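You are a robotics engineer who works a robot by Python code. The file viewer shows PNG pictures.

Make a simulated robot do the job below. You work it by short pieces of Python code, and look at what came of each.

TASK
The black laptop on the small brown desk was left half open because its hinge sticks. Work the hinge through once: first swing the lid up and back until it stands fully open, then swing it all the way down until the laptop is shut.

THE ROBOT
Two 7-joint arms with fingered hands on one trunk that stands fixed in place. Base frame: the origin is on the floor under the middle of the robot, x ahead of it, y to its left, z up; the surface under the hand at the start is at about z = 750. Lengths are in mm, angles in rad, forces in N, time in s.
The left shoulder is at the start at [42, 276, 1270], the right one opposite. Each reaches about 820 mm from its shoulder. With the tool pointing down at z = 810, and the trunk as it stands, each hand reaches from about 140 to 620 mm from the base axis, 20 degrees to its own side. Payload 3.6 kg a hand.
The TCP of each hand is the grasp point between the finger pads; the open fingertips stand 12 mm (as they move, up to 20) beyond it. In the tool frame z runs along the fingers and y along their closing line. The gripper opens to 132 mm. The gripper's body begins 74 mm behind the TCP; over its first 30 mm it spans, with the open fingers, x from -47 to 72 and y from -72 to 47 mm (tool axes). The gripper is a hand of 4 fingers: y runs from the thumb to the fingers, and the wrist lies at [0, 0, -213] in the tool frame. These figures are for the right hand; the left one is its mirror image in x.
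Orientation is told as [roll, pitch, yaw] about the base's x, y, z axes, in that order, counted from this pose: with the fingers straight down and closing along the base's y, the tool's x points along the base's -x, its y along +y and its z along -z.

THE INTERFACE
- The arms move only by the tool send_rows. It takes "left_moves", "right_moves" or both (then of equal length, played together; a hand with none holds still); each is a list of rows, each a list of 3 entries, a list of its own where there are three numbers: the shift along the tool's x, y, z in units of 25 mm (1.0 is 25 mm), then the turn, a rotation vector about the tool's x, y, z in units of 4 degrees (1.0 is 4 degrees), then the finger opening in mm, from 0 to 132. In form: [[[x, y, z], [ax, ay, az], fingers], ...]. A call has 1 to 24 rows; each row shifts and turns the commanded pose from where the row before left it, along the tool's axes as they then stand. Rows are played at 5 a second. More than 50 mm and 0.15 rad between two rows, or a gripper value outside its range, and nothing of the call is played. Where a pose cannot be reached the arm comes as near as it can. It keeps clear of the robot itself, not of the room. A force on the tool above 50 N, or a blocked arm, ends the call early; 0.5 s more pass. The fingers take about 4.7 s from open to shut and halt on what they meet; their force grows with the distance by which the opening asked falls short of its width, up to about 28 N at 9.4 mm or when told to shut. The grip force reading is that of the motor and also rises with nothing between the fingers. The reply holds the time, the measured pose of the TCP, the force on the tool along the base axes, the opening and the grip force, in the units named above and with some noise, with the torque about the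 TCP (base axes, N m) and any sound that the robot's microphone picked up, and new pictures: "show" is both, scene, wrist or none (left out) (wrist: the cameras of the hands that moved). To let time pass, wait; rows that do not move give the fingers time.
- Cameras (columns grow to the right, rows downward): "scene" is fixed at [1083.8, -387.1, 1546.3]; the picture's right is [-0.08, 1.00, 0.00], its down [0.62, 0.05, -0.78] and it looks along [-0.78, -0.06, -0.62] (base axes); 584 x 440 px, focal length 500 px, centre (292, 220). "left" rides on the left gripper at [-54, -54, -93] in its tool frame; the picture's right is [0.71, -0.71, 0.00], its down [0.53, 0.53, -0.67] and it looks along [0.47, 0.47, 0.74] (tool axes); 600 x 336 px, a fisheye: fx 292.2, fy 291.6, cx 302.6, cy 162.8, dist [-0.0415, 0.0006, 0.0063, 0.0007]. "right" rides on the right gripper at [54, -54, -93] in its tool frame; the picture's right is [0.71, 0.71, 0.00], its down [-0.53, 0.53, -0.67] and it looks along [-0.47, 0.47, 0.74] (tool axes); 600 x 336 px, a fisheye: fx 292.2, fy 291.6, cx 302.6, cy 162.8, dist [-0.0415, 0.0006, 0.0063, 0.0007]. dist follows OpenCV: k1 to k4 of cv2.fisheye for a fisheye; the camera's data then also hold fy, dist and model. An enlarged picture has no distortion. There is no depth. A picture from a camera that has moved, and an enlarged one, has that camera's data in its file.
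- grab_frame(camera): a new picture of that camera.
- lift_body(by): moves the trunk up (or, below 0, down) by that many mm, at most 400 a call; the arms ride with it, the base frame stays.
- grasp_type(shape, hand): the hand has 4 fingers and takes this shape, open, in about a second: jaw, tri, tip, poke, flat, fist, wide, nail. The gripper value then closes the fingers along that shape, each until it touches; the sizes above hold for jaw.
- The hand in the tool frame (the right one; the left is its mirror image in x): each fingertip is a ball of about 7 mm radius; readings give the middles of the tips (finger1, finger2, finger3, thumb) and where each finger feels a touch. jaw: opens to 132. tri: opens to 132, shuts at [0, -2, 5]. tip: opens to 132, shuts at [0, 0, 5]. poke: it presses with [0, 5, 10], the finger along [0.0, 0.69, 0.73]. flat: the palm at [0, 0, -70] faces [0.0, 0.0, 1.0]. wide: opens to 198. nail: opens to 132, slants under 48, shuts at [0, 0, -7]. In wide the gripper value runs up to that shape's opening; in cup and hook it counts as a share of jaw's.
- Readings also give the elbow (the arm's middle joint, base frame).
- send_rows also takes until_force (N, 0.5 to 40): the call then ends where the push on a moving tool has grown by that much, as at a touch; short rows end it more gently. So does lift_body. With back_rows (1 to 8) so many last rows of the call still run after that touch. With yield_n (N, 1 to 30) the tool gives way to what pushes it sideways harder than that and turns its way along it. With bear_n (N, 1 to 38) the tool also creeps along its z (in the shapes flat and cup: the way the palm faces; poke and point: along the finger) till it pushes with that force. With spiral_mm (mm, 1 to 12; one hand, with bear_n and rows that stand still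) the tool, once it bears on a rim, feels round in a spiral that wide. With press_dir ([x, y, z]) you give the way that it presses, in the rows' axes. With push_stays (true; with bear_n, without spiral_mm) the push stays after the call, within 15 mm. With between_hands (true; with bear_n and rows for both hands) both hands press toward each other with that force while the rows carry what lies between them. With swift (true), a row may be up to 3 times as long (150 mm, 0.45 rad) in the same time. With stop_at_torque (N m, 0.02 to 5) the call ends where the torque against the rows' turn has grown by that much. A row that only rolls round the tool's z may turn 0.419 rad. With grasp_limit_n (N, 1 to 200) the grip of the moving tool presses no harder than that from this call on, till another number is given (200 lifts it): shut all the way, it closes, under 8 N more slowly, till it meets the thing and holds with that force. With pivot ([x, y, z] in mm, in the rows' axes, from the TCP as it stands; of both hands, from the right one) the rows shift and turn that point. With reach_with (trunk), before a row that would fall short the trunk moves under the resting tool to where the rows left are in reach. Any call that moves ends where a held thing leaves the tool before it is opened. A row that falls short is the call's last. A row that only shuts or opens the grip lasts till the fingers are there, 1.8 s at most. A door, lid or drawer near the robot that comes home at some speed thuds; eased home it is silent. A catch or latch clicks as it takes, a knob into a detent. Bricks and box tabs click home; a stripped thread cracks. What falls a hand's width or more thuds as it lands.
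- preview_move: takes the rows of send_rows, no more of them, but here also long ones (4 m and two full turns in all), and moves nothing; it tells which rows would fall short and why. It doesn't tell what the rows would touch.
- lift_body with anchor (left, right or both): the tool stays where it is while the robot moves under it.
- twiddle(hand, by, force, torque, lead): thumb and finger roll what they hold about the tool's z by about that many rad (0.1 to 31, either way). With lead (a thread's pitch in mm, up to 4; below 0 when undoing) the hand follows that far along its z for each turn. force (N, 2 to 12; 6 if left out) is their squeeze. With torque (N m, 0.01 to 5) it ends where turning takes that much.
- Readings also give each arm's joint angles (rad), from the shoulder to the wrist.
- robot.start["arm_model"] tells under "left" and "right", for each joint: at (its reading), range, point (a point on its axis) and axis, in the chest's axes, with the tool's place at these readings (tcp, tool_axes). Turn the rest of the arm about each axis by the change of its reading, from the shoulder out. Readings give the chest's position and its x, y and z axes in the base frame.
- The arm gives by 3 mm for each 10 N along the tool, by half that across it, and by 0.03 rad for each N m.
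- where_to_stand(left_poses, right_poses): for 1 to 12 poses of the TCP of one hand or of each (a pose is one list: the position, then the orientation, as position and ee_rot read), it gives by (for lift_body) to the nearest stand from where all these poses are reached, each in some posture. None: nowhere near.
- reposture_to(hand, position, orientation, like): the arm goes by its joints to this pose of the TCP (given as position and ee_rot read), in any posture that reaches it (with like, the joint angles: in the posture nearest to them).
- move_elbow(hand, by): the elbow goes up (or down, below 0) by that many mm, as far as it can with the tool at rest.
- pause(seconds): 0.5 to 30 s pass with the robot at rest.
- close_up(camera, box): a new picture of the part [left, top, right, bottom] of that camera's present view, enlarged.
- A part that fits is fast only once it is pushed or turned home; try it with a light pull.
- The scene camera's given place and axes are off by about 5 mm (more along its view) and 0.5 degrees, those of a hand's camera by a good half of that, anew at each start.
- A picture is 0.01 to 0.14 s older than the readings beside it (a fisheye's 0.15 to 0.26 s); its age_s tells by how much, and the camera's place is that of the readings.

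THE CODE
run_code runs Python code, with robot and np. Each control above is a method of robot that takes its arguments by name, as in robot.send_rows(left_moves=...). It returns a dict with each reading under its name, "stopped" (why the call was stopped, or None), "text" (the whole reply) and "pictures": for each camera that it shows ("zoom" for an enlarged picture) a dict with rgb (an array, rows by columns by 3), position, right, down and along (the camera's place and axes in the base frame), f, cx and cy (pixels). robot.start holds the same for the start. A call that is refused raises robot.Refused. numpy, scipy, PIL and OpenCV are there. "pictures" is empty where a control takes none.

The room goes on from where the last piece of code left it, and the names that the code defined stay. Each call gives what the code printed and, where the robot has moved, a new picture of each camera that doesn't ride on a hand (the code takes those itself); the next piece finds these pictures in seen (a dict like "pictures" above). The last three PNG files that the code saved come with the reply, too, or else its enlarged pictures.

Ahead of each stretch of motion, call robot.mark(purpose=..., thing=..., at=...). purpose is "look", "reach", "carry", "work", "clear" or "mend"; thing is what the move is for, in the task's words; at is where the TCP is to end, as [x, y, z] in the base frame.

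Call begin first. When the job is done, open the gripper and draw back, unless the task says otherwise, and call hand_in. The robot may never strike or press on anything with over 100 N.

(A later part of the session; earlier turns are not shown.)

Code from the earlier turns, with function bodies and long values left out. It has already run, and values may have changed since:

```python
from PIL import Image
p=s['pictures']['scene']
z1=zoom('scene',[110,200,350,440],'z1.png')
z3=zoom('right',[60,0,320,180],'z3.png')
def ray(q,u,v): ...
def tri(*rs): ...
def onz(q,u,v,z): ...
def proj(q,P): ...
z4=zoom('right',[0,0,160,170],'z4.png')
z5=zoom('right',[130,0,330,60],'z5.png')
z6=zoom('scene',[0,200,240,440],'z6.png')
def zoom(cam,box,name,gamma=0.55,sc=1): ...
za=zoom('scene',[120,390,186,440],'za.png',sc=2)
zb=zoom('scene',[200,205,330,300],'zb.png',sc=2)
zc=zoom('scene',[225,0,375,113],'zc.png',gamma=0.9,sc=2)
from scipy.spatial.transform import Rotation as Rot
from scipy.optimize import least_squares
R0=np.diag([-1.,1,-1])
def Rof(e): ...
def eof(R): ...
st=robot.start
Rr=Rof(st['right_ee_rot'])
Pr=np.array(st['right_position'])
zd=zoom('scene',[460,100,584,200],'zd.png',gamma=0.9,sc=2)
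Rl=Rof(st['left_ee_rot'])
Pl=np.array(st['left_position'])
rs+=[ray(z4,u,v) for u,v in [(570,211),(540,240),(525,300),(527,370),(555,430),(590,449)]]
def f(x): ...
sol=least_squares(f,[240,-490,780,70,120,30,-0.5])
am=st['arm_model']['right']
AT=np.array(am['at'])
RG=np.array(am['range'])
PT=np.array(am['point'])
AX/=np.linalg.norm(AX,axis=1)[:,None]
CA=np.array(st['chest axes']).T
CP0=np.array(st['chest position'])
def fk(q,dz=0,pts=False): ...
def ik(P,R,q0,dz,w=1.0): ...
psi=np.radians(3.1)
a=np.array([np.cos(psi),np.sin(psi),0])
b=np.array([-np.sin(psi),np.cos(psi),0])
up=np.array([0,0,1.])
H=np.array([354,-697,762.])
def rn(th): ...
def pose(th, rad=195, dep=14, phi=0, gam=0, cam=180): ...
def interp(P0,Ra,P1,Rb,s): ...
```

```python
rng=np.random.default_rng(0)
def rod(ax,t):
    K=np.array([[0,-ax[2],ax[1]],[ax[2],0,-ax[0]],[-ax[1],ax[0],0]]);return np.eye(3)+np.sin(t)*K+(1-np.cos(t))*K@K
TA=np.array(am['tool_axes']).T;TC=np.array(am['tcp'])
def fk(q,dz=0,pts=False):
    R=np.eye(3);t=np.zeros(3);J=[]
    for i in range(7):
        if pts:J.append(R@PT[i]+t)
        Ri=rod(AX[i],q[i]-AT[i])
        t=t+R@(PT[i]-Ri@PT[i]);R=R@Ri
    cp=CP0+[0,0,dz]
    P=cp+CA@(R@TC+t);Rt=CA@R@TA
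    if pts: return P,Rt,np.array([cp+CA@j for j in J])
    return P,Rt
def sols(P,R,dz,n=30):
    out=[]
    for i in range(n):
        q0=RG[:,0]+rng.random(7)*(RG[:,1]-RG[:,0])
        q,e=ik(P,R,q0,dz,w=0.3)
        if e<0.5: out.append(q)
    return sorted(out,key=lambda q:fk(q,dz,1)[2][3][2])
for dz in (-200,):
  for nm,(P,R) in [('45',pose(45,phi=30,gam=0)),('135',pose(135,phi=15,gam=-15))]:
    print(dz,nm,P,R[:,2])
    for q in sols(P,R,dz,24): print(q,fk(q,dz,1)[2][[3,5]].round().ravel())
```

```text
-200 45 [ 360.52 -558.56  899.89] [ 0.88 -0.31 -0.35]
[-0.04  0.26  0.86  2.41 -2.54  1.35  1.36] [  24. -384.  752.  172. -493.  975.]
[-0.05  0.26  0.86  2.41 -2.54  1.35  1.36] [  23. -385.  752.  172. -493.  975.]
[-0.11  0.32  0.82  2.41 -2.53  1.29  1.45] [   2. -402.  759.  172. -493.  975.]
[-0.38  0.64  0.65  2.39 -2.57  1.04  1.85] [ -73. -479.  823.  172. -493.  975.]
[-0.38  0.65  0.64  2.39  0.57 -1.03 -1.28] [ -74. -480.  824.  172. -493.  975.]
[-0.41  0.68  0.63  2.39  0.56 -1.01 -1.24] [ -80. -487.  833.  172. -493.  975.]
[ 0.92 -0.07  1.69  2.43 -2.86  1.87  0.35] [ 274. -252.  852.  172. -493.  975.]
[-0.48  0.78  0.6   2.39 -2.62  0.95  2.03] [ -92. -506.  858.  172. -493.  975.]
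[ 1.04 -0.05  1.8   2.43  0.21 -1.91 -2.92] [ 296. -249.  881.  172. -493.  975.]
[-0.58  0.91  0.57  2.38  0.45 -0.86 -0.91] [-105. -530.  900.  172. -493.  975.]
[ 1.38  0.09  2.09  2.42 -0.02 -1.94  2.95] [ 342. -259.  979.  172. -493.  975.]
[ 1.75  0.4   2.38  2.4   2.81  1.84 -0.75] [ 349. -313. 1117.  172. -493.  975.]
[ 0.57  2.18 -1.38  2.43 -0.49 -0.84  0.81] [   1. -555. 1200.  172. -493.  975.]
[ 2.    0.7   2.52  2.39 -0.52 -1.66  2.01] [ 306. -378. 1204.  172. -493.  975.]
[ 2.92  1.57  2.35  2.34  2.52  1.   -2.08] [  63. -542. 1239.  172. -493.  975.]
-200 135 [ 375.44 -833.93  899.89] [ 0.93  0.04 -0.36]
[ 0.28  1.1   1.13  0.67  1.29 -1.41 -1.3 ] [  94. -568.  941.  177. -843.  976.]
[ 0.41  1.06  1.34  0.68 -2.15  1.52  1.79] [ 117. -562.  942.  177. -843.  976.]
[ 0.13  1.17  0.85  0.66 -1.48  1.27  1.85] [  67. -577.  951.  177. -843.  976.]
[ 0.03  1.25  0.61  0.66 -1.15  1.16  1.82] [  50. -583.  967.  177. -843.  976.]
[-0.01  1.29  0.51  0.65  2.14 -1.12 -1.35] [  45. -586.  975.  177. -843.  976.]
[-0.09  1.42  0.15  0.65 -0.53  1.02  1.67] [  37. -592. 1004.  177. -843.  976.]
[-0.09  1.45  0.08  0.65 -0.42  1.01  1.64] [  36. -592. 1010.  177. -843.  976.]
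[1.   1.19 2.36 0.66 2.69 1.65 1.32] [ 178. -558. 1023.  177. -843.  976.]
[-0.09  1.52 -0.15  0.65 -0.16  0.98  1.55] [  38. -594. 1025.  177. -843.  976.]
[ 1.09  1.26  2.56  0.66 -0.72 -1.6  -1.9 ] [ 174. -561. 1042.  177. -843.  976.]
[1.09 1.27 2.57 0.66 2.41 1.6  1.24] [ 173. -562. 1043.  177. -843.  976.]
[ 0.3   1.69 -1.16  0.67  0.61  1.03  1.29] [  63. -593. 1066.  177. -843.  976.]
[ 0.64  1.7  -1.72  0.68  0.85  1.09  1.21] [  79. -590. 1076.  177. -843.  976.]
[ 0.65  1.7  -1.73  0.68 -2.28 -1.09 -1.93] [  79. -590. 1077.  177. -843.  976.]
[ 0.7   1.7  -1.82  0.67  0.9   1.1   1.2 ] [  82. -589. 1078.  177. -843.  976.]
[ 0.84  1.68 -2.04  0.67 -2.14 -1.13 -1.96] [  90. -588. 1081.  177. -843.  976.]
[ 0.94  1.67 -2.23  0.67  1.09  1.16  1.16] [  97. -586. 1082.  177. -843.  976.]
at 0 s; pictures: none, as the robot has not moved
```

```python
def rows_from(P,R,seq):
    rows=[]
    for P1,R1,g in seq:
        rows.append([(R.T@(P1-P)/25).tolist(),(np.degrees(Rot.from_matrix(R.T@R1).as_rotvec())/4).tolist(),float(g)])
        P,R=P1,R1
    return rows
def mk(ph0,g0,ph1,g1,cam):
    def f(th,**k):
        s=(th-45)/90
        return pose(th,phi=ph0+(ph1-ph0)*s,gam=g0+(g1-g0)*s,cam=cam,**k)
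    return f
for par in [(0,15,0,-10,180),(0,8,0,-8,180)]:
  for dz in (-180,-240):
    F=mk(*par);print(par,dz)
    q=AT.copy();P0,Ra=fk(q,dz);P1,Rb=F(45);P1=P1-55*Rb[:,2]
    for s in np.linspace(0.1,1,10):
        q,e=ik(*interp(P0,Ra,P1,Rb,s),q,dz)
        if round(s*10)%3==1:print(round(s,1),q,round(e,1),fk(q,dz,1)[2][[3,5]].round().ravel())
    for th in [45,60,75,90,105,120,135,145,120,90,60,45,28]:
        q,e=ik(*F(th),q,dz);print(th,q,round(e,1),fk(q,dz,1)[2][[3,5]].round().ravel())
    sh=np.array([0,0,-dz])
    seq=[(P1+sh,Rb,60)]+[(F(th)[0]+sh,F(th)[1],20) for th in [45,55,65,75,85,95,105,115,125,135,145,130,115,100,85,70,55,40,28]]
    print(robot.preview_move(right_moves=rows_from(Pr,Rr,seq))['text'])
```

```text
(0, 15, 0, -10, 180) -180
0.1 [ 0.51  2.43 -0.51  2.21 -0.85  1.12  1.79] 0.0 [ -20. -498. 1291.  257. -454. 1222.]
0.4 [ 0.87  2.53 -1.15  2.36 -0.94  0.58  1.46] 0.0 [ -84. -495. 1268.  183. -509. 1158.]
0.7 [ 1.48  2.57 -1.95  2.28 -0.75  0.32  0.75] 0.0 [-137. -520. 1169.  129. -566. 1064.]
1.0 [ 1.87  2.57 -2.52  1.97  0.37  0.55 -0.69] 0.0 [-131. -537. 1094.  105. -622.  949.]
45 [ 1.72  2.22 -2.57  1.96  1.05  0.65 -1.22] 0.0 [ -44. -572. 1143.  157. -609.  939.]
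60 [ 1.64  2.2  -2.48  1.84  1.04  0.79 -0.86] 0.0 [ -40. -572. 1151.  156. -645.  951.]
75 [ 1.59  2.15 -2.46  1.7   1.1   0.91 -0.55] 0.0 [ -26. -574. 1156.  155. -681.  957.]
90 [ 1.54  2.06 -2.48  1.53  1.22  1.02 -0.24] 0.0 [   1. -579. 1158.  156. -717.  957.]
105 [ 1.4   1.92 -2.5   1.34  1.38  1.14  0.08] 0.0 [  40. -583. 1154.  158. -752.  952.]
120 [ 1.19  1.77 -2.47  1.11  1.53  1.22  0.45] 0.0 [  79. -585. 1133.  161. -786.  942.]
135 [ 0.92  1.6  -2.4   0.81  1.64  1.25  0.88] 0.0 [ 106. -585. 1086.  165. -819.  926.]
145 [ 0.67  1.44 -2.33  0.47  1.68  1.24  1.25] 0.0 [ 111. -581. 1029.  168. -840.  912.]
120 [ 0.94  1.8  -2.15  1.13  1.46  1.16  0.45] 0.0 [  66. -587. 1129.  161. -786.  942.]
90 [ 1.01  2.01 -2.04  1.55  1.32  1.09 -0.27] 0.0 [  16. -578. 1169.  156. -717.  957.]
60 [ 1.02  2.09 -2.01  1.87  1.25  0.95 -0.96] 0.0 [  -4. -572. 1181.  156. -645.  951.]
45 [ 1.01  2.08 -2.01  1.99  1.3   0.84 -1.35] 0.0 [  -0. -573. 1179.  157. -609.  939.]
28 [ 0.99  2.01 -2.03  2.09  1.49  0.74 -1.88] 0.0 [  17. -578. 1168.  160. -569.  917.]
every row is in reach
right fingertips at the last pose, as now bent (base frame): [[347.0, -547.0, 965.0], [342.0, -457.0, 1013.0], [379.0, -500.0, 1097.0], [384.0, -591.0, 1050.0]]
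(0, 15, 0, -10, 180) -240
0.1 [ 0.52  2.43 -0.5   2.2  -0.84  1.14  1.79] 0.0 [ -21. -498. 1231.  257. -454. 1168.]
0.4 [ 0.92  2.55 -1.11  2.33 -0.89  0.68  1.45] 0.0 [ -94. -493. 1205.  183. -509. 1122.]
0.7 [ 1.02  2.57 -1.58  2.28  0.05  0.32  0.14] 4.2 [-112. -499. 1183.  132. -568. 1044.]
1.0 [ 1.65  2.57 -2.23  2.05  0.4   0.54 -0.57] 0.0 [-138. -528. 1075.  105. -622.  949.]
45 [ 1.83  2.44 -2.35  2.03  0.49  0.4  -0.65] 0.0 [-101. -553. 1058.  157. -609.  939.]
60 [ 1.78  2.41 -2.29  1.91  0.6   0.55 -0.43] 0.0 [ -93. -556. 1069.  156. -645.  951.]
75 [ 1.75  2.35 -2.28  1.76  0.72  0.66 -0.2 ] 0.0 [ -78. -561. 1078.  155. -681.  957.]
90 [ 1.72  2.27 -2.31  1.59  0.84  0.75  0.03] 0.0 [ -56. -568. 1085.  156. -717.  957.]
105 [ 1.69  2.15 -2.4   1.4   0.98  0.85  0.29] 0.0 [ -23. -576. 1093.  158. -752.  952.]
120 [ 1.54  1.97 -2.5   1.18  1.2   1.    0.56] 0.0 [  28. -581. 1097.  161. -786.  942.]
135 [ 1.21  1.76 -2.48  0.92  1.41  1.14  0.92] 0.0 [  82. -584. 1073.  165. -819.  926.]
145 [ 0.96  1.62 -2.41  0.69  1.5   1.2   1.23] 0.0 [ 104. -585. 1034.  168. -840.  912.]
120 [ 1.16  1.96 -2.15  1.2   1.24  1.01  0.55] 0.0 [  31. -581. 1100.  161. -786.  942.]
90 [ 1.23  2.18 -2.03  1.61  1.12  0.9  -0.1 ] 0.0 [ -28. -567. 1122.  156. -717.  957.]
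60 [ 1.28  2.28 -2.02  1.92  1.02  0.73 -0.72] 0.0 [ -57. -557. 1126.  156. -645.  951.]
45 [ 1.32  2.28 -2.07  2.05  1.04  0.6  -1.08] 0.0 [ -61. -557. 1122.  157. -609.  939.]
28 [ 1.42  2.25 -2.21  2.17  1.24  0.44 -1.64] 0.0 [ -55. -563. 1111.  160. -569.  917.]
right hand would fall short: row 1 (row 1: joint 2 at its end (1 is at the shoulder); short by 65.0 mm and 0.628 rad; another posture of the arm reaches the last pose; with reach_with the robot looks for a place from which the rows are in reach)
right fingertips at the last pose, as now bent (base frame): [[347.0, -547.0, 1025.0], [342.0, -457.0, 1073.0], [379.0, -500.0, 1157.0], [384.0, -591.0, 1110.0]]
(0, 8, 0, -8, 180) -180
0.1 [ 0.52  2.43 -0.51  2.22 -0.86  1.11  1.81] 0.0 [ -22. -497. 1292.  255. -452. 1221.]
0.4 [ 0.85  2.56 -1.16  2.4  -1.01  0.51  1.53] 0.0 [ -88. -490. 1272.  175. -501. 1152.]
0.7 [ 1.39  2.57 -1.96  2.35 -0.43  0.14  0.42] 0.1 [-136. -516. 1182.  119. -551. 1050.]
1.0 [ 1.6   2.35 -2.57  2.03  1.1   0.78 -1.35] 0.0 [ -86. -556. 1146.   97. -599.  926.]
45 [ 1.59  2.12 -2.57  2.    1.38  0.84 -1.51] 0.0 [ -19. -576. 1154.  151. -591.  921.]
60 [ 1.52  2.16 -2.43  1.9   1.29  0.86 -1.07] 0.0 [ -29. -573. 1160.  152. -627.  941.]
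75 [ 1.46  2.14 -2.37  1.76  1.26  0.92 -0.68] 0.0 [ -22. -574. 1163.  153. -667.  953.]
90 [ 1.41  2.06 -2.36  1.58  1.29  1.   -0.31] 0.0 [  -1. -577. 1163.  155. -708.  957.]
105 [ 1.3   1.94 -2.38  1.37  1.38  1.11  0.06] 0.0 [  35. -582. 1156.  158. -749.  953.]
120 [ 1.11  1.77 -2.37  1.11  1.51  1.22  0.45] 0.0 [  76. -586. 1130.  161. -788.  941.]
135 [ 0.82  1.57 -2.31  0.75  1.63  1.28  0.91] 0.0 [ 105. -586. 1074.  164. -824.  921.]
145 [ 0.49  1.33 -2.14  0.2   1.65  1.27  1.38] 1.4 [ 101. -574.  984.  166. -845.  904.]
120 [ 0.45  1.29 -2.15  0.03  1.74  1.4   1.05] 51.0 [  98. -571.  972.  171. -847.  926.]
90 [ 0.5   1.27 -2.31  0.03  1.89  1.59  0.51] 116.3 [ 105. -569.  971.  188. -842.  921.]
60 [ 0.51  1.16 -2.52  0.03  2.04  1.71 -0.09] 173.0 [ 114. -556.  946.  214. -817.  870.]
45 [ 0.49  1.08 -2.57  0.03  2.06  1.72 -0.42] 193.3 [ 118. -544.  923.  224. -794.  824.]
28 [ 0.44  0.96 -2.57  0.03  2.06  1.68 -0.82] 206.0 [ 117. -523.  891.  225. -757.  760.]
every row is in reach
right fingertips at the last pose, as now bent (base frame): [[355.0, -546.0, 964.0], [350.0, -456.0, 1012.0], [372.0, -502.0, 1100.0], [377.0, -592.0, 1052.0]]
(0, 8, 0, -8, 180) -240
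0.1 [ 0.53  2.44 -0.5   2.21 -0.85  1.13  1.8 ] 0.0 [ -23. -497. 1232.  255. -452. 1167.]
0.4 [ 0.96  2.57 -1.14  2.38 -0.99  0.63  1.55] 0.0 [-101. -491. 1201.  175. -501. 1116.]
0.7 [ 0.91  2.57 -1.58  2.34  0.76  0.26 -0.56] 8.1 [-102. -494. 1197.  125. -554. 1027.]
1.0 [ 1.49  2.5  -2.27  2.13  0.96  0.62 -1.12] 0.0 [-124. -532. 1101.   97. -599.  926.]
45 [ 1.63  2.35 -2.33  2.1   1.16  0.54 -1.29] 0.0 [ -83. -557. 1088.  151. -591.  921.]
60 [ 1.51  2.33 -2.19  1.98  1.11  0.64 -0.87] 0.0 [ -76. -556. 1104.  152. -627.  941.]
75 [ 1.43  2.29 -2.12  1.83  1.1   0.73 -0.49] 0.0 [ -63. -559. 1112.  153. -667.  953.]
90 [ 1.37  2.21 -2.11  1.65  1.11  0.81 -0.14] 0.0 [ -41. -566. 1115.  155. -708.  957.]
105 [ 1.31  2.1  -2.14  1.44  1.15  0.91  0.21] 0.0 [ -10. -574. 1112.  158. -749.  953.]
120 [ 1.21  1.95 -2.2   1.19  1.24  1.03  0.56] 0.0 [  33. -582. 1098.  161. -788.  941.]
135 [ 0.99  1.76 -2.22  0.88  1.38  1.16  0.95] 0.0 [  78. -587. 1062.  164. -824.  921.]
145 [ 0.77  1.59 -2.18  0.59  1.46  1.23  1.27] 0.0 [  99. -587. 1014.  166. -846.  903.]
120 [ 0.95  1.95 -1.96  1.2   1.27  1.03  0.55] 0.0 [  34. -582. 1099.  161. -788.  941.]
90 [ 1.03  2.17 -1.88  1.66  1.25  0.91 -0.19] 0.0 [ -22. -564. 1134.  155. -708.  957.]
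60 [ 1.07  2.25 -1.91  2.    1.31  0.81 -0.96] 0.0 [ -44. -555. 1141.  152. -628.  941.]
45 [ 1.07  2.23 -1.95  2.12  1.41  0.77 -1.41] 0.0 [ -38. -558. 1137.  151. -591.  921.]
28 [ 1.04  2.13 -2.01  2.2   1.58  0.79 -1.95] 0.0 [ -15. -568. 1126.  151. -555.  889.]
right hand would fall short: row 1, 2 (row 1: joint 2 at its end (1 is at the shoulder); short by 73.0 mm and 0.75 rad; another posture of the arm reaches the last pose; with reach_with the robot looks for a place from which the rows are in reach)
right fingertips at the last pose, as now bent (base frame): [[355.0, -546.0, 1024.0], [350.0, -456.0, 1072.0], [372.0, -502.0, 1160.0], [377.0, -593.0, 1112.0]]
at 0 s; pictures: scene
```

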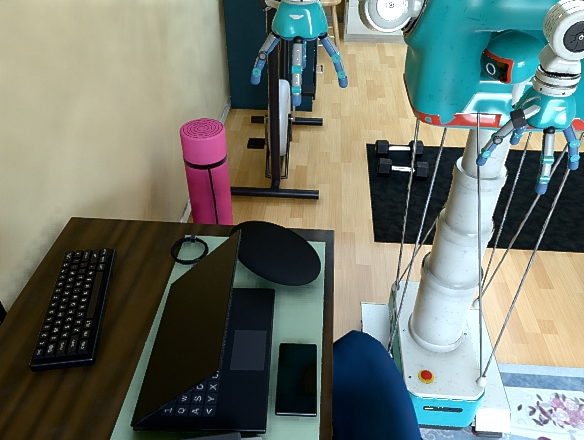

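```python
OV=sol.x.copy()
def hand_pts(P,R,w):
    pts=[];rt=w/2+7
    for d in [(1,0),(0,1),(-1,0),(0,-1)]:
        for rr,z in [(rt,5),(rt,-10),(max(rt*0.6+20,30),-35),(35,-72)]: pts.append((d[0]*rr,d[1]*rr,z,8))
    pts+=[(0,0,-100,55),(0,0,-150,45),(0,0,-213,55),(54,-54,-98,20)]
    pts=np.array(pts,float);return P+pts[:,:3]@R.T,pts[:,3]
def lid_d(X,th,T=6,D=222,W=320):
    r,n=rn(th);L=np.c_[(X-H)@a,(X-H)@r,(X-H)@n]
    return np.linalg.norm(np.maximum(0,np.maximum(-L,L-[W,D,T])),axis=1)
u_,v_=np.meshgrid(np.linspace(0,2*np.pi,60),np.linspace(0,np.pi/2,15))
OVP=(np.c_[(np.cos(u_)*np.cos(v_)).ravel(),(np.sin(u_)*np.cos(v_)).ravel(),np.sin(v_).ravel()]*OV[3:6])@Rot.from_euler('z',OV[6]).as_matrix().T+OV[:3]
def clear(P,R,w,th):
    X,rad=hand_pts(P,R,w)
    return round(float((lid_d(X,th)-rad).min()),1),round(float((np.linalg.norm(X[:,None]-OVP[None],axis=2).min(1)-rad).min()),1)
F=mk(0,10,0,-10,180)
P1,Rb=F(45);P1=P1-50*Rb[:,2]
for dz in (-130,-160):
    sh=np.array([0,0,-dz]);N=16
    seq=[(*interp(Pr,Rr,P1+sh,Rb,s),132-80*s) for s in np.linspace(1/N,1,N)]
    print([clear(x[0]-sh,x[1],x[2]+10,45) for x in seq])
    print(robot.preview_move(right_moves=rows_from(Pr,Rr,seq))['text'])
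    seq=[(P1+sh,Rb,60)]+[(F(th)[0]+sh,F(th)[1],20) for th in [45,60,75,90,105,115,125,135,140,115,85,55,30]]
    for th,dep,hn,g in [(30,-25,0,20),(30,-10,40,30),(30,100,25,45),(15,100,15,50),(0,100,15,55)]:
        P_,R_=pose(th,dep=dep,gam=g);P_=P_+hn*rn(th)[1];seq.append((P_+sh,R_,0));print(clear(P_,R_,10,th),end='')
    print(robot.preview_move(right_moves=rows_from(Pr,Rr,seq))['text'])
print([clear(*F(th),20,th) for th in (45,35,30,25)])
```

```text
[(143.1, 226.0), (131.1, 207.8), (119.3, 190.2), (107.9, 173.6), (96.8, 157.7), (86.3, 143.0), (76.3, 129.2), (67.0, 116.5), (58.8, 105.1), (52.0, 95.0), (47.0, 86.0), (43.4, 78.4), (40.0, 72.1), (36.6, 67.2), (33.1, 60.0), (30.2, 50.6)]
every row is in reach
right fingertips at the last pose, as now bent (base frame): [[308.0, -568.0, 963.0], [304.0, -496.0, 1035.0], [325.0, -566.0, 1106.0], [329.0, -639.0, 1034.0]]
(9.4, 14.6)(18.1, 68.3)(1.5, 106.8)(-8.0, 61.9)(-8.0, 25.4)right hand would fall short: row 1 (row 1: joint 3 at its end (1 is at the shoulder); short by 27.0 mm and 0.175 rad; another posture of the arm reaches the last pose; with reach_with the robot looks for a place from which the rows are in reach)
right fingertips at the last pose, as now bent (base frame): [[407.0, -550.0, 873.0], [402.0, -448.0, 873.0], [485.0, -444.0, 931.0], [491.0, -546.0, 931.0]]
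[(118.1, 198.2), (107.8, 181.9), (97.8, 166.0), (88.1, 151.2), (78.9, 137.1), (70.3, 124.3), (62.3, 112.3), (55.2, 101.5), (49.2, 92.0), (44.8, 83.8), (41.9, 76.9), (39.4, 71.2), (37.0, 66.9), (34.6, 63.8), (31.7, 58.2), (30.2, 50.6)]
every row is in reach
right fingertips at the last pose, as now bent (base frame): [[307.0, -568.0, 993.0], [304.0, -496.0, 1065.0], [325.0, -566.0, 1136.0], [329.0, -639.0, 1064.0]]
(9.4, 14.6)(18.1, 68.3)(1.5, 106.8)(-8.0, 61.9)(-8.0, 25.4)every row is in reach
right fingertips at the last pose, as now bent (base frame): [[407.0, -550.0, 903.0], [402.0, -448.0, 903.0], [485.0, -444.0, 961.0], [491.0, -546.0, 961.0]]
[(-3.0, 45.0), (-3.3, 19.2), (-3.5, 5.6), (-3.6, -8.2)]
at 0 s; pictures: scene
```

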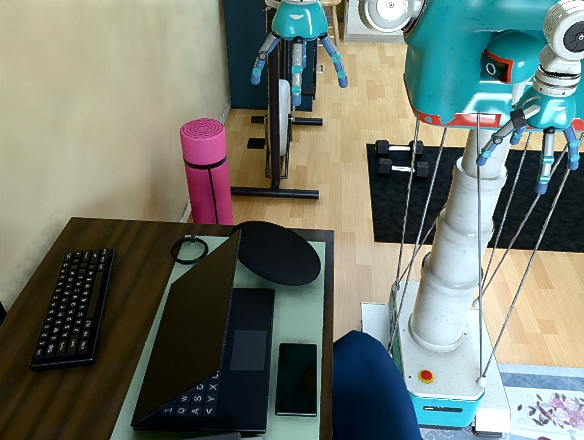

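```python
def show(r):
    for k in ['stopped','clock','right_position','right_ee_rot','right_force','right_ft_torque','right_gripper_width','right_finger_force','right_fingertips','right_joint angles','right_elbow','chest position']: print(k,r.get(k))
    for k in r:
        if k not in st: print('+',k,r[k])
def meas(r): return np.array(r['right_position']),Rof(r['right_ee_rot'])
P1,Rb=F(45);P1=P1-50*Rb[:,2]+3*rn(45)[1]
robot.mark(purpose='reach',thing='laptop lid',at=P1.round().tolist())
r=robot.lift_body(by=-160);show(r)
Pc,Rc=meas(r);N=16
ss=np.linspace(1/N,1,N);ss=0.6*ss+0.4*(3*ss**2-2*ss**3)
seq=[(*interp(Pc,Rc,P1,Rb,s),132-78*(i+1)/N) for i,s in enumerate(ss)]
rows=rows_from(Pc,Rc,seq)
pv=robot.preview_move(right_moves=rows)['text'];print(pv)
if pv.startswith('every row'):
    r=robot.send_rows(right_moves=rows,show='wrist');show(r)
    Pc,Rc=P1,Rb
    print('aim',P1,eof(Rb))
    w=robot.grab_frame(camera='right')['pictures']['right']
    Image.fromarray((255*(w['rgb']/255.)**0.6).astype(np.uint8)).resize((1200,672),Image.LANCZOS).save('w.png')
    zs=zoom('scene',[130,100,350,320],'zs.png',sc=2)
```

```text
stopped None
clock 2.5
right_position [285.3, -436.8, 1048.0]
right_ee_rot [-0.001, 0.0, 0.001]
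right_force [0.6, 0.5, -0.4]
right_ft_torque [-0.02, -0.01, 0.01]
right_gripper_width 131.7
right_finger_force 0.1
right_fingertips [[72.9, -0.6, 4.6], [0.2, 71.5, 5.8], [-71.3, -0.2, 3.8], [0.3, -72.7, 5.9]]
right_joint angles [0.4, 2.51, -0.363, 2.162, -0.726, 1.22, 1.778]
right_elbow [8.3, -477.1, 1332.5]
chest position [11.7, 0.6, 1094.1]
right hand would fall short: row 8, 9, 10, 11, 12, 13, 14, 15 (row 8: joint 2 at its end (1 is at the shoulder); short by 6.0 mm and 0.052 rad; another posture of the arm reaches the last pose; with reach_with the robot looks for a place from which the rows are in reach)
right fingertips at the last pose, as now bent (base frame): [[307.0, -569.0, 834.0], [303.0, -498.0, 906.0], [324.0, -568.0, 976.0], [328.0, -640.0, 904.0]]
at 3 s; pictures: scene
```

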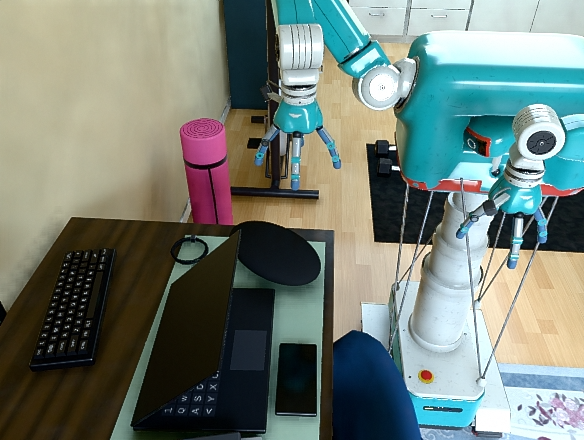

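```python
print(r['chest axes'])
CA=np.array(r['chest axes']).T;CP0=np.array(r['chest position']);q_now=np.array(r['right_joint angles'])
def appr(P1,Rb,bul,N=16):
    out=[]
    for i,s in enumerate(ss):
        P_,R_=interp(Pc,Rc,P1,Rb,s);out.append((P_+np.array(bul)*4*s*(1-s),R_,132-78*(i+1)/N))
    return out
for g0 in (10,15):
  F=mk(0,g0,0,-10,180)
  P1,Rb=F(45);P1=P1-48*Rb[:,2]+3*rn(45)[1]
  for bul in [(0,0,0),(0,-25,-15),(0,-35,-30)]:
    seq=appr(P1,Rb,bul)
    print(g0,bul,np.min([clear(x[0],x[1],x[2]+10,45) for x in seq],axis=0))
    seq2=seq+[(*F(th),20) for th in (45,70,95,120,138,110,75,40)]
    print(robot.preview_move(right_moves=rows_from(Pc,Rc,seq2))['text'].split('\n')[0])
    q=q_now.copy();Q=[]
    for x in seq2:
        q,e=ik(x[0],x[1],q,0);Q.append(np.r_[q,e])
    print(np.array(Q)[[4,8,11,15,16,20]])
```

```text
[[0.9985, -0.0003, -0.0547], [0.0003, 1.0, 0.0], [0.0547, -0.0001, 0.9985]]
10 (0, 0, 0) [29.1 52.8]
right hand would fall short: row 8, 9, 10 (row 8: joint 2 at its end (1 is at the shoulder); short by 4.0 mm and 0.035 rad; another posture of the arm reaches the last pose; with reach_with the robot looks for a place from which the rows are in reach)
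[[ 0.84  2.54 -0.96  2.36 -0.95  0.77  1.64  0.  ]
 [ 1.14  2.57 -1.63  2.4  -0.85  0.23  1.05  0.2 ]
 [ 1.56  2.57 -2.2   2.25  0.35  0.23 -0.52  0.03]
 [ 1.52  2.23 -2.57  1.99  1.18  0.91 -1.4   0.02]
 [ 1.53  2.06 -2.56  1.97  1.38  0.94 -1.51  0.  ]
 [ 0.78  1.52 -2.33  0.69  1.71  1.29  0.97  0.02]]
10 (0, -25, -15) [29.1 52.8]
every row is in reach
[[ 0.83  2.53 -1.03  2.32 -0.95  0.73  1.56  0.  ]
 [ 1.29  2.54 -1.78  2.31 -0.9   0.29  1.01  0.01]
 [ 1.65  2.57 -2.26  2.17  0.19  0.26 -0.38  0.03]
 [ 1.52  2.23 -2.57  1.99  1.18  0.91 -1.4   0.01]
 [ 1.53  2.06 -2.56  1.97  1.38  0.94 -1.51  0.  ]
 [ 0.78  1.52 -2.33  0.69  1.71  1.29  0.97  0.02]]
10 (0, -35, -30) [29.1 52.8]
every row is in reach
[[ 0.8   2.52 -1.06  2.31 -0.96  0.69  1.53  0.  ]
 [ 1.33  2.51 -1.85  2.27 -0.87  0.28  0.93  0.01]
 [ 1.7   2.57 -2.32  2.13  0.13  0.28 -0.35  0.03]
 [ 1.52  2.23 -2.57  1.99  1.18  0.91 -1.4   0.01]
 [ 1.53  2.06 -2.56  1.97  1.38  0.94 -1.51  0.  ]
 [ 0.78  1.52 -2.33  0.69  1.71  1.29  0.97  0.02]]
15 (0, 0, 0) [28.9 60.8]
every row is in reach
[[ 0.84  2.53 -0.95  2.34 -0.93  0.8   1.61  0.  ]
 [ 1.24  2.56 -1.65  2.36 -0.92  0.36  1.1   0.  ]
 [ 1.59  2.57 -2.16  2.21 -0.1   0.29 -0.05  0.02]
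 [ 1.92  2.57 -2.57  1.95  0.41  0.57 -0.76  5.2 ]
 [ 1.61  2.12 -2.57  1.94  1.2   0.8  -1.35  0.02]
 [ 0.8   1.52 -2.37  0.69  1.73  1.29  0.97  0.02]]
15 (0, -25, -15) [28.9 60.8]
every row is in reach
[[ 0.82  2.52 -1.02  2.3  -0.92  0.76  1.53  0.  ]
 [ 1.29  2.52 -1.75  2.27 -0.83  0.37  0.95  0.  ]
 [ 1.68  2.57 -2.23  2.13 -0.18  0.33  0.    0.02]
 [ 1.92  2.57 -2.57  1.95  0.41  0.57 -0.75  5.2 ]
 [ 1.61  2.12 -2.57  1.94  1.2   0.8  -1.35  0.02]
 [ 0.8   1.52 -2.37  0.69  1.73  1.29  0.97  0.02]]
15 (0, -35, -30) [28.9 60.2]
every row is in reach
[[ 0.8   2.5  -1.05  2.29 -0.93  0.72  1.5   0.  ]
 [ 1.31  2.49 -1.82  2.23 -0.79  0.35  0.87  0.01]
 [ 1.74  2.57 -2.29  2.09 -0.22  0.35  0.01  0.02]
 [ 1.92  2.57 -2.57  1.95  0.41  0.57 -0.75  5.2 ]
 [ 1.61  2.12 -2.57  1.94  1.2   0.8  -1.35  0.02]
 [ 0.8   1.52 -2.37  0.69  1.73  1.29  0.97  0.02]]
at 3 s; pictures: scene
```

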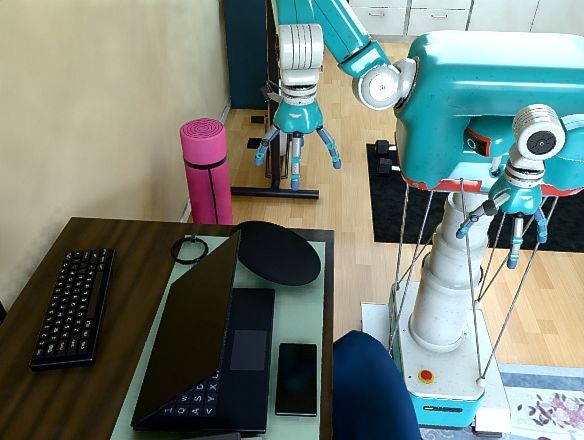

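```python
F=mk(0,12,0,-10,180)
P1,Rb=F(45);P1=P1-48*Rb[:,2]+3*rn(45)[1]
robot.mark(purpose='reach',thing='laptop lid',at=P1.round().tolist())
seq=appr(P1,Rb,(0,-25,-15))
rows=rows_from(Pc,Rc,seq)
def wpic(name='w.png'):
    w=robot.grab_frame(camera='right')['pictures']['right']
    Image.fromarray((255*(w['rgb']/255.)**0.6).astype(np.uint8)).resize((1200,672),Image.LANCZOS).save(name);return w
pv=robot.preview_move(right_moves=rows)['text'];print(pv)
if pv.startswith('every row'):
    r=robot.send_rows(right_moves=rows);show(r)
    Pc,Rc=P1,Rb
    print('aim',P1,eof(Rb))
    w=wpic()
    zs=zoom('scene',[130,100,350,320],'zs.png',sc=2)
    zw=zoom('right',[170,60,430,320],'zw.png',sc=2)
```

```text
every row is in reach
right fingertips at the last pose, as now bent (base frame): [[308.0, -570.0, 835.0], [304.0, -498.0, 907.0], [329.0, -568.0, 977.0], [333.0, -641.0, 905.0]]
stopped None
clock 6.9
right_position [312.5, -570.6, 907.8]
right_ee_rot [0.091, -1.423, 0.109]
right_force [0.3, 0.7, 0.3]
right_ft_torque [0.01, 0.01, -0.05]
right_gripper_width 53.8
right_finger_force 0.1
right_fingertips [[32.4, 0.0, 5.7], [-0.4, 32.3, 5.2], [-33.2, 0.1, 4.4], [0.1, -32.8, 5.6]]
right_joint angles [1.395, 2.18, -2.489, 1.979, 1.197, 0.96, -1.386]
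right_elbow [-23.5, -566.4, 1188.3]
chest position [12.1, 0.4, 1094.0]
+ right joints allow a turn about the tool's z of [4.363, -1.571]
aim [ 314.14 -570.26  909.06] [ 0.07 -1.42  0.13]
at 7 s; pictures: scene, w.png, zs.png, zw.png
```

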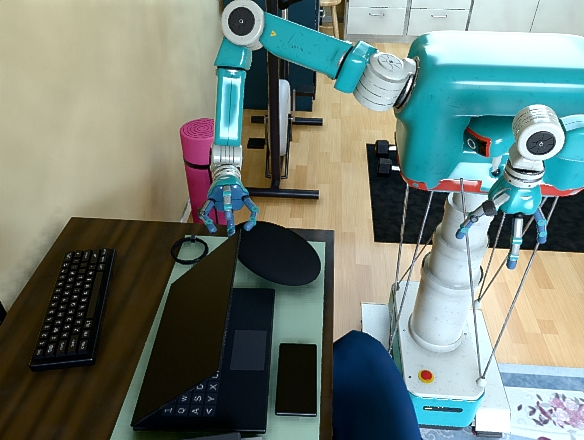

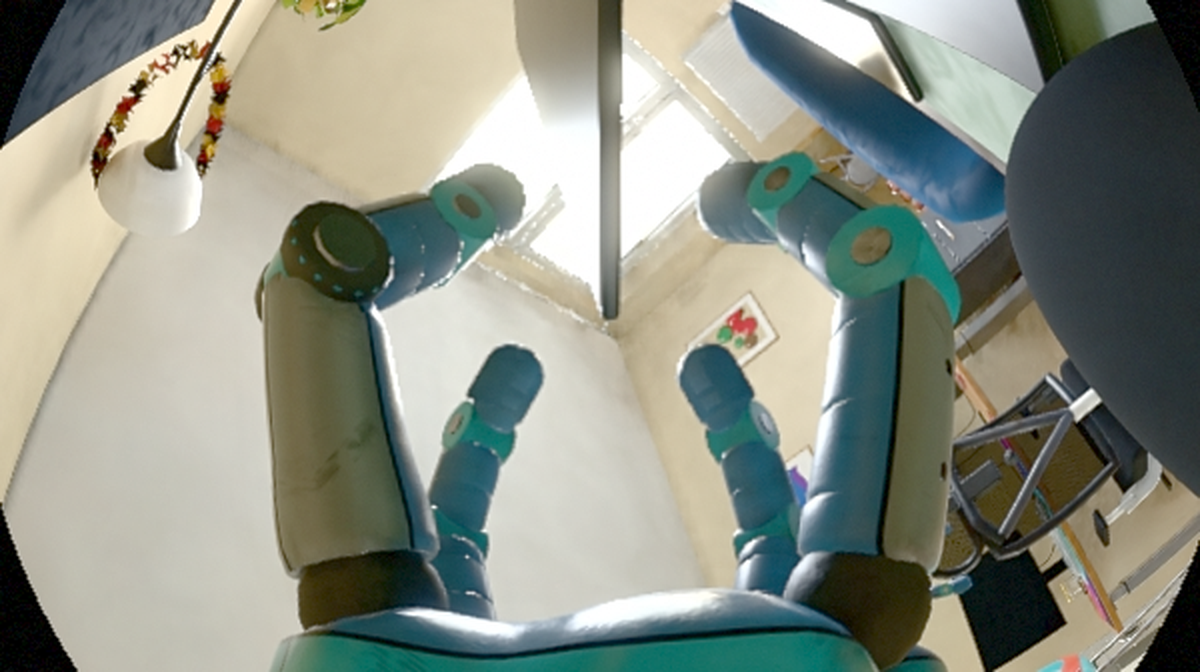

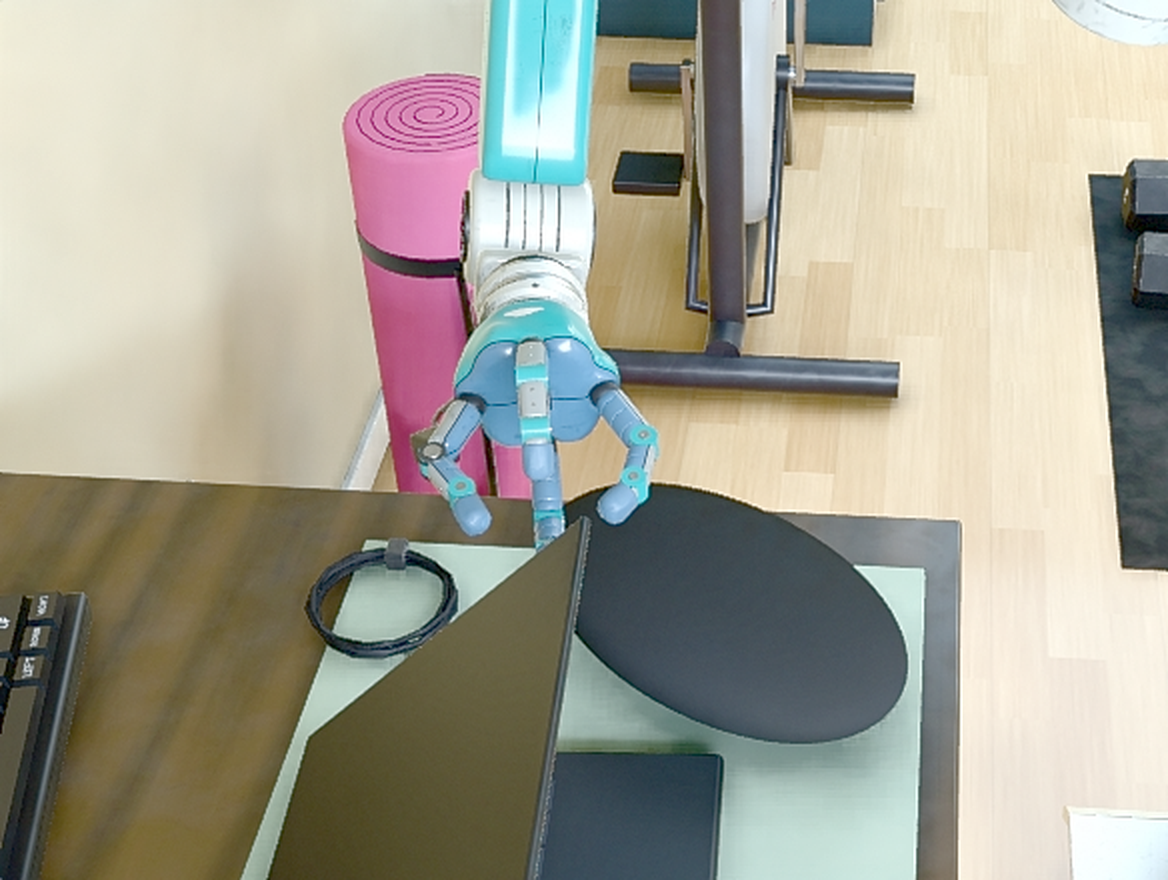

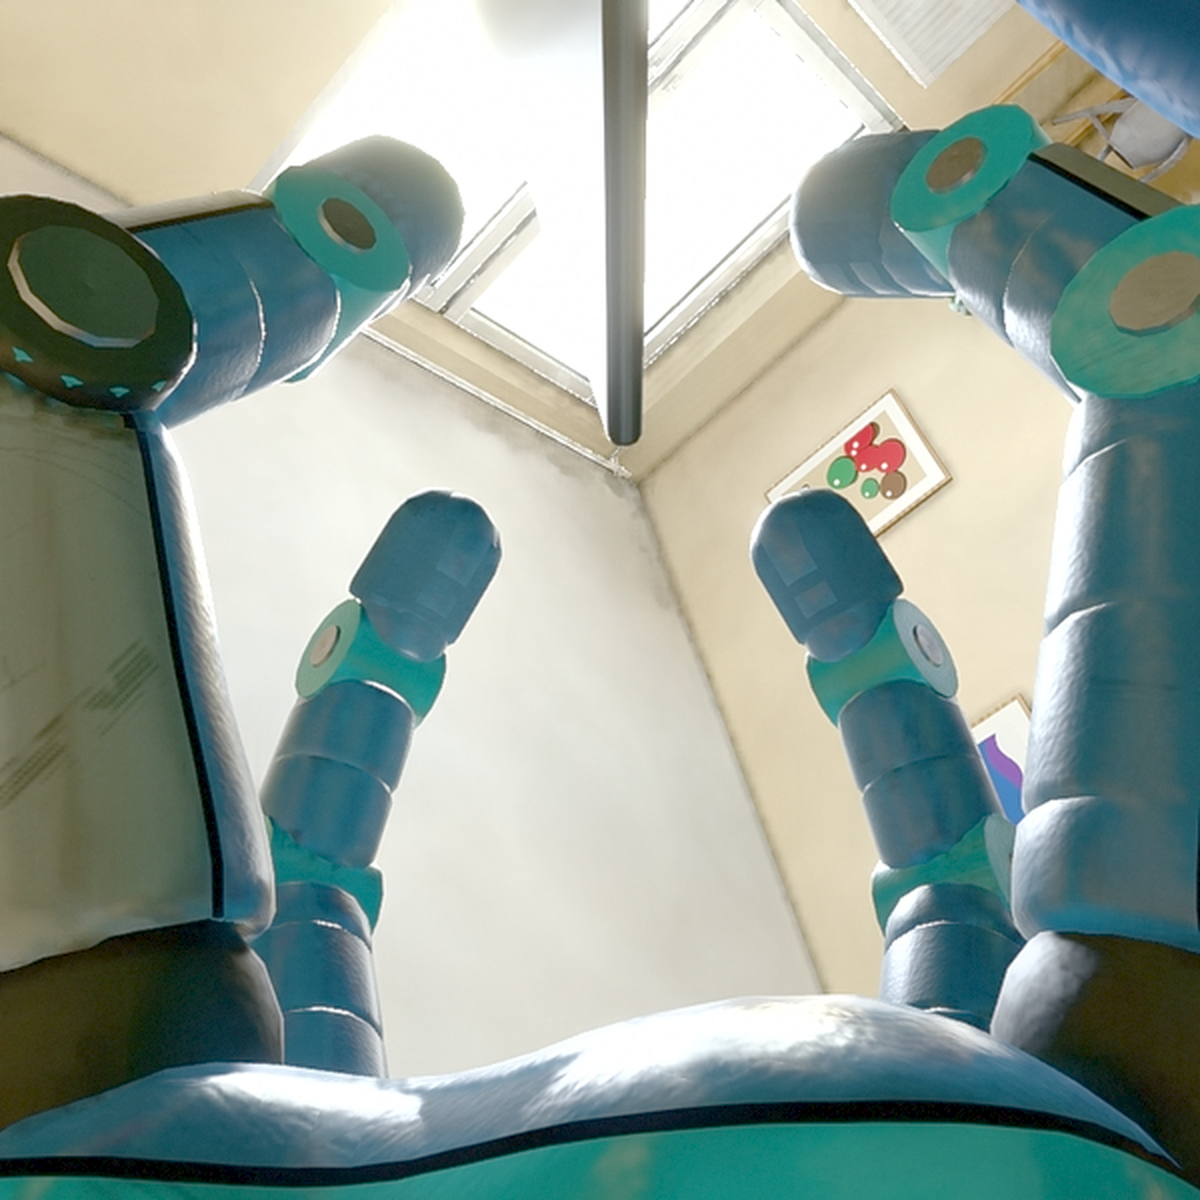

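```python
print('A',tri(ray(zw,625/2,441/2),ray(zb,365/2,233/2),ray(z5,287,212)))
print('A',tri(ray(zw,625/2,441/2),ray(z5,287,212)))
print('A',tri(ray(zw,625/2,441/2),ray(zb,365/2,233/2)))
print('model',H+222*rn(45)[0]+3*rn(45)[1])
Pm,Rm=meas(r)
for t in r['right_fingertips']: print('tip',proj(zs,Pm+Rm@np.array(t))*2,proj(zw,Pm+Rm@np.array(t))*2)
zw2=zoom('right',[200,0,560,70],'zw2.png',sc=2)
ze=zoom('scene',[190,340,310,440],'ze.png',sc=2)
```

```text
A (array([ 343.96, -540.82,  923.53]), [2.0, 3.7, 2.2])
A (array([ 344.4 , -538.34,  923.85]), [0.4, 0.4])
A (array([ 336.73, -545.6 ,  918.96]), [1.1, 1.1])
model [ 345.63 -542.37  921.1 ]
tip [552.93 550.4 ] [826.91 209.19]
tip [611.64 501.39] [777.61 534.98]
tip [541.98 461.05] [415.66 542.86]
tip [482.12 513.98] [362.2  207.48]
at 7 s; pictures: zw2.png, ze.png
```

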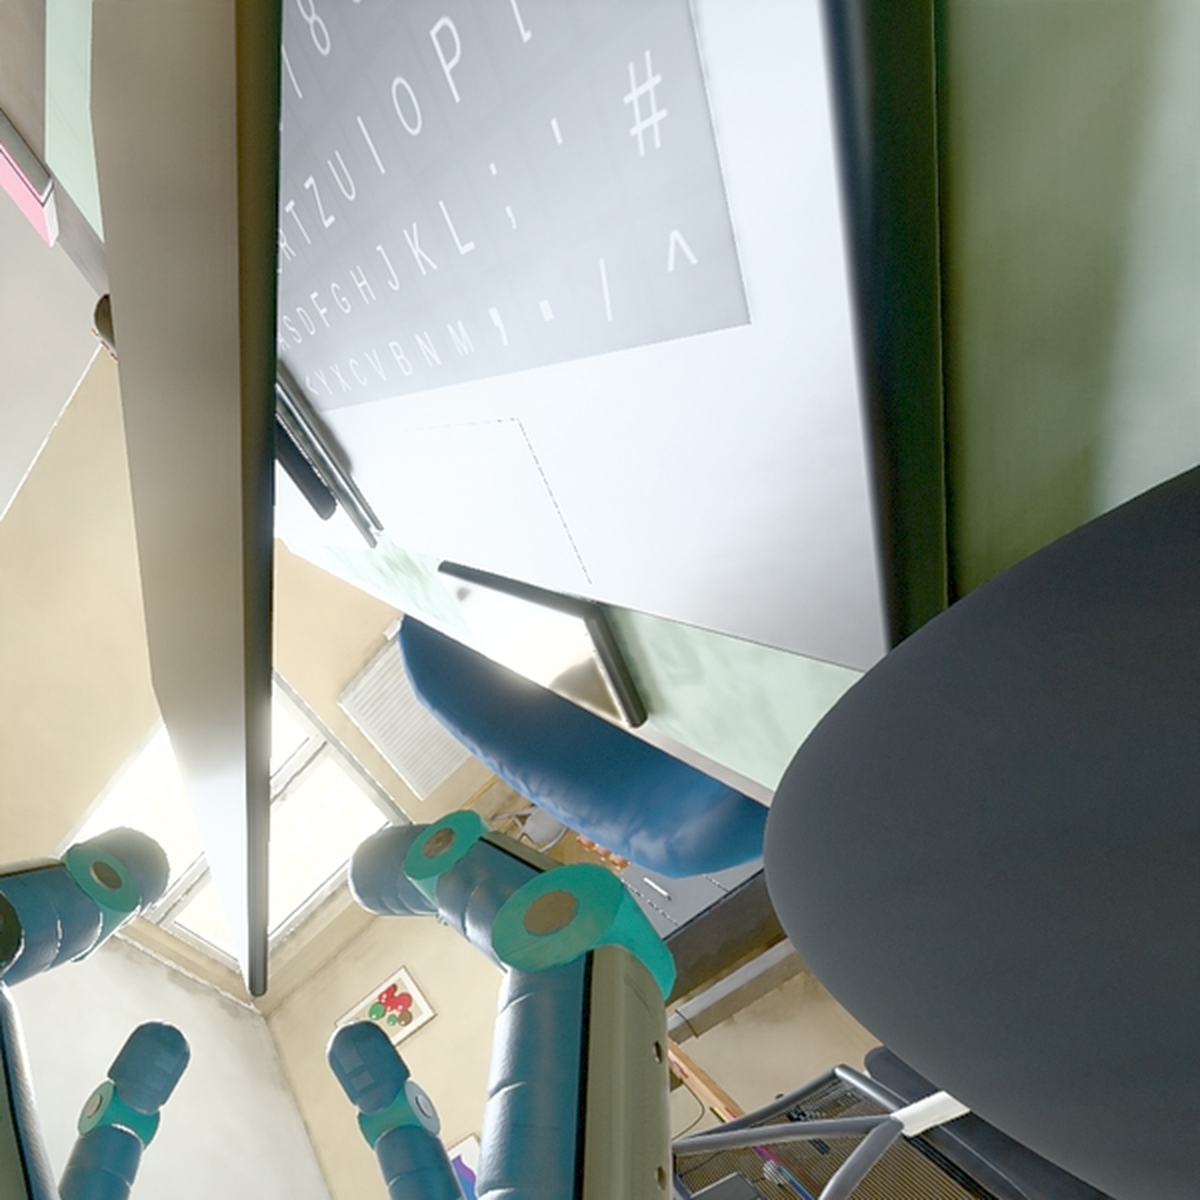

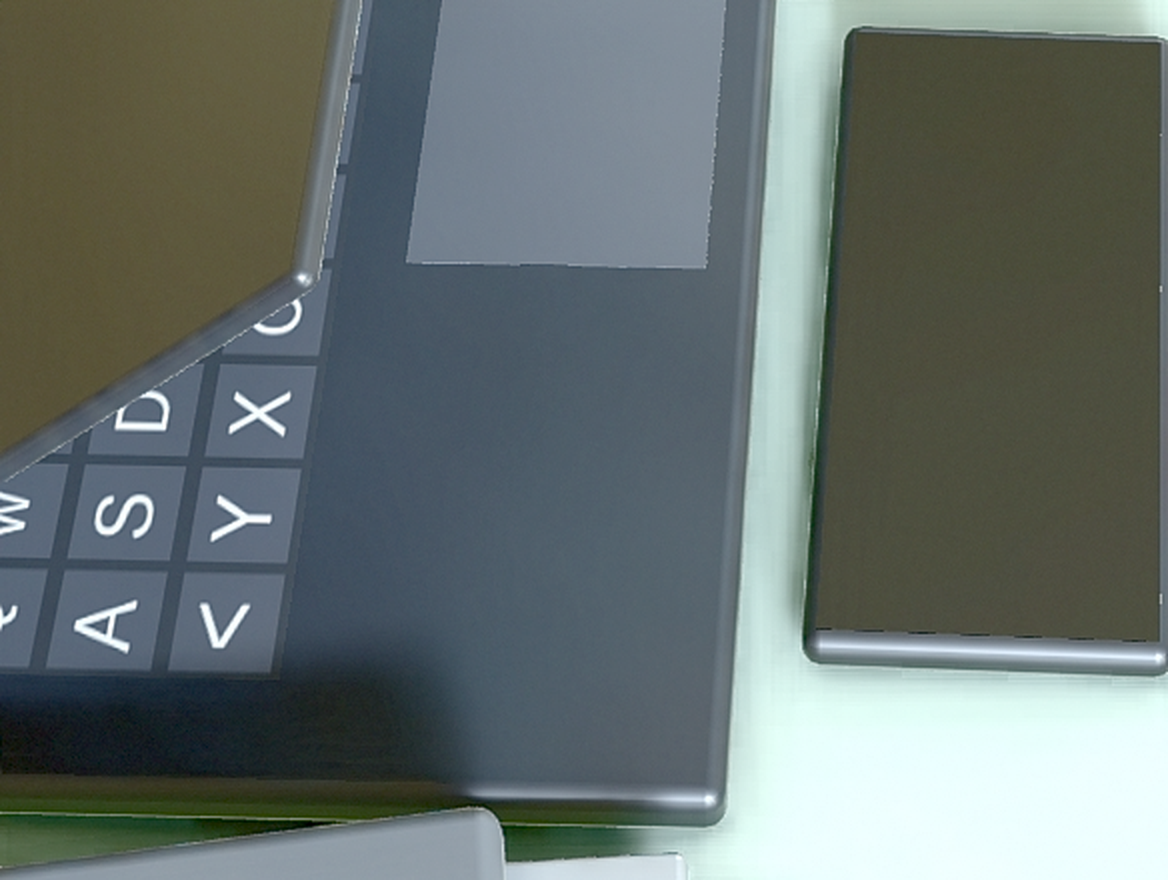

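```python
views={'zb':(zb,2,None),'za':(za,2,None),'zc':(zc,2,None),'zd':(zd,2,None),'ze':(ze,2,None),'zs':(zs,2,None),'z1':(z1,1,None),
 'z3':(z3,1,Rr),'z5':(z5,1,Rr),'zw':(zw,2,Rm),'zw2':(zw2,2,Rm)}
def camfix(q,Rt,x):
    dp,dr=(x[0:3],x[3:6]) if Rt is None else (Rt@x[6:9],Rt@x[9:12])
    Q=Rot.from_rotvec(np.radians(dr)).as_matrix()
    return dict(position=q['position']+dp,right=Q@q['right'],down=Q@q['down'],along=Q@q['along'],f=q['f'],cx=q['cx'],cy=q['cy'])
def lap(x,th=None):
    Hh=x[12:15];ps=np.radians(x[15]);t=np.radians(x[16] if th is None else th);W,D,T=x[17:20]
    a=np.array([np.cos(ps),np.sin(ps),0]);b=np.array([-np.sin(ps),np.cos(ps),0]);r=b*np.cos(t)+up*np.sin(t);n=np.cross(a,r)
    return dict(A=Hh+(D-.7)*r+T/2*n+.7*a,B=Hh+(T-.5)*n+.5*a+.5*r,C=Hh+(W-1)*a+T/2*n+.5*r,D=Hh+(W-1.5)*a+(D-1.5)*r+T*.7*n,Do=Hh+(W-2)*a+(D-2)*r+T*n,
      E=Hh+(D-1)*b+a-up,F=Hh+(W-2)*a+(D-3)*b-up,G=Hh+(W-2)*a-2*up,
      k1=Hh+(W/2-x[20])*a+x[21]*b,k2=Hh+(W/2+x[20])*a+x[21]*b,
      t1=Hh+(W/2-x[22])*a+x[23]*b,t2=Hh+(W/2-x[22])*a+x[24]*b,t3=Hh+(W/2+x[22])*a+x[24]*b,t4=Hh+(W/2+x[22])*a+x[23]*b)
obs=[('zb','A',364,231),('zw','A',625,444),('z5','A',288,211),('zs','B',309,737),('z3','B',307,17),('za','C',205,640),('ze','D',303,280),('zw2','Do',155,690),
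('zb','E',670,767),('z5','E',426,251),('ze','F',709,800),('za','G',229,660),('zw2','k1',750,322),('z5','k1',304,173),('ze','k2',280,676),
('zw2','t1',517,419),('z5','t1',260,309),('z1','t1',301,239),('z5','t2',334,368),('z1','t2',359,240),('z5','t3',283,451),('ze','t3',706,268),('ze','t4',408,262)]
nom=lambda w:[np.array([w*c,w*s,5]) for c,s in [(1,0),(0,1),(-1,0),(0,-1)]]
for v,P_,R_,w_,uv in [('zw',Pm,Rm,33,[(865,213),(803,542),(450,542),(388,215)]),('zc',Pr,Rr,73,[(603,507),(921,650),(555,790),(234,627)]),('zs',Pm,Rm,33,[None,(612,509),(540,466),(477,519)]),('zd',Pl,Rl,73,[(556,358),(1069,570),(786,780),(262,537)])]:
    for t,o in zip(nom(w_),uv):
        if o: obs.append((v,P_+R_@t,*o))
def res(x):
    L=lap(x);out=[]
    for v,k,u,vv in obs:
        q,sc,Rt=views[v];qq=camfix(q,Rt,x);X=L[k] if isinstance(k,str) else k
        dist=(X-qq['position'])@qq['along']
        out+=list((proj(qq,X)-np.array([u,vv])/sc)*dist/q['f']/1.0)
    return np.r_[out,x[0:3]/5,x[3:6]/.4,x[6:9]/2.5,x[9:12]/.3,(x[19]-5.5)/1]
x0=np.r_[np.zeros(12),H,3.1,45,320,222,5.5,135,140,45,150,212]
S=least_squares(res,x0);X=S.x;print(X);print(np.sqrt(np.diag(np.linalg.inv(S.jac.T@S.jac))));print(S.fun)
```

```text
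[  -8.66   -0.04   -8.72    0.03    0.2     0.04   -0.79   -3.41   -0.93    0.      0.27    0.24  350.53 -698.81  764.77    3.39   44.67  318.63  220.99    4.34  137.8
  132.86   44.63  146.34  208.29]
[1.72 2.28 1.96 0.09 0.15 0.13 0.69 0.75 1.   0.11 0.12 0.16 1.   1.06 0.98 0.13 0.17 0.94 0.86 0.72 0.73 0.93 0.44 0.89 0.97]
[-0.53  3.33  1.31 -1.68  0.01 -2.34 -0.69  2.61 -1.31  0.08 -0.26  0.55 -0.8  -0.29 -1.2  -2.47  1.76 -0.97  5.74 -0.63  2.28 -2.41 -0.29 -0.18 -0.72 -0.96  1.28  0.72
 -0.56  0.4  -2.05  1.23 -0.33  0.39  0.25 -0.52  0.45  0.54  0.51 -0.65 -2.77  1.77  0.14 -1.16 -0.52 -0.93 -0.75  1.02  0.3   0.33 -0.88  0.71  0.44  1.17 -1.1   0.67
 -0.06  0.11 -0.34 -0.44  0.72  0.26 -1.12 -1.6  -1.15 -0.07 -0.13 -0.86  0.79  0.79  0.35  0.7   0.21  0.16  0.54  0.57 -1.73 -0.01 -1.74  0.07  0.51  0.1  -0.32 -1.36
 -0.37  0.01  0.9   0.8  -1.16]
at 7 s; pictures: none, as the robot has not moved
```

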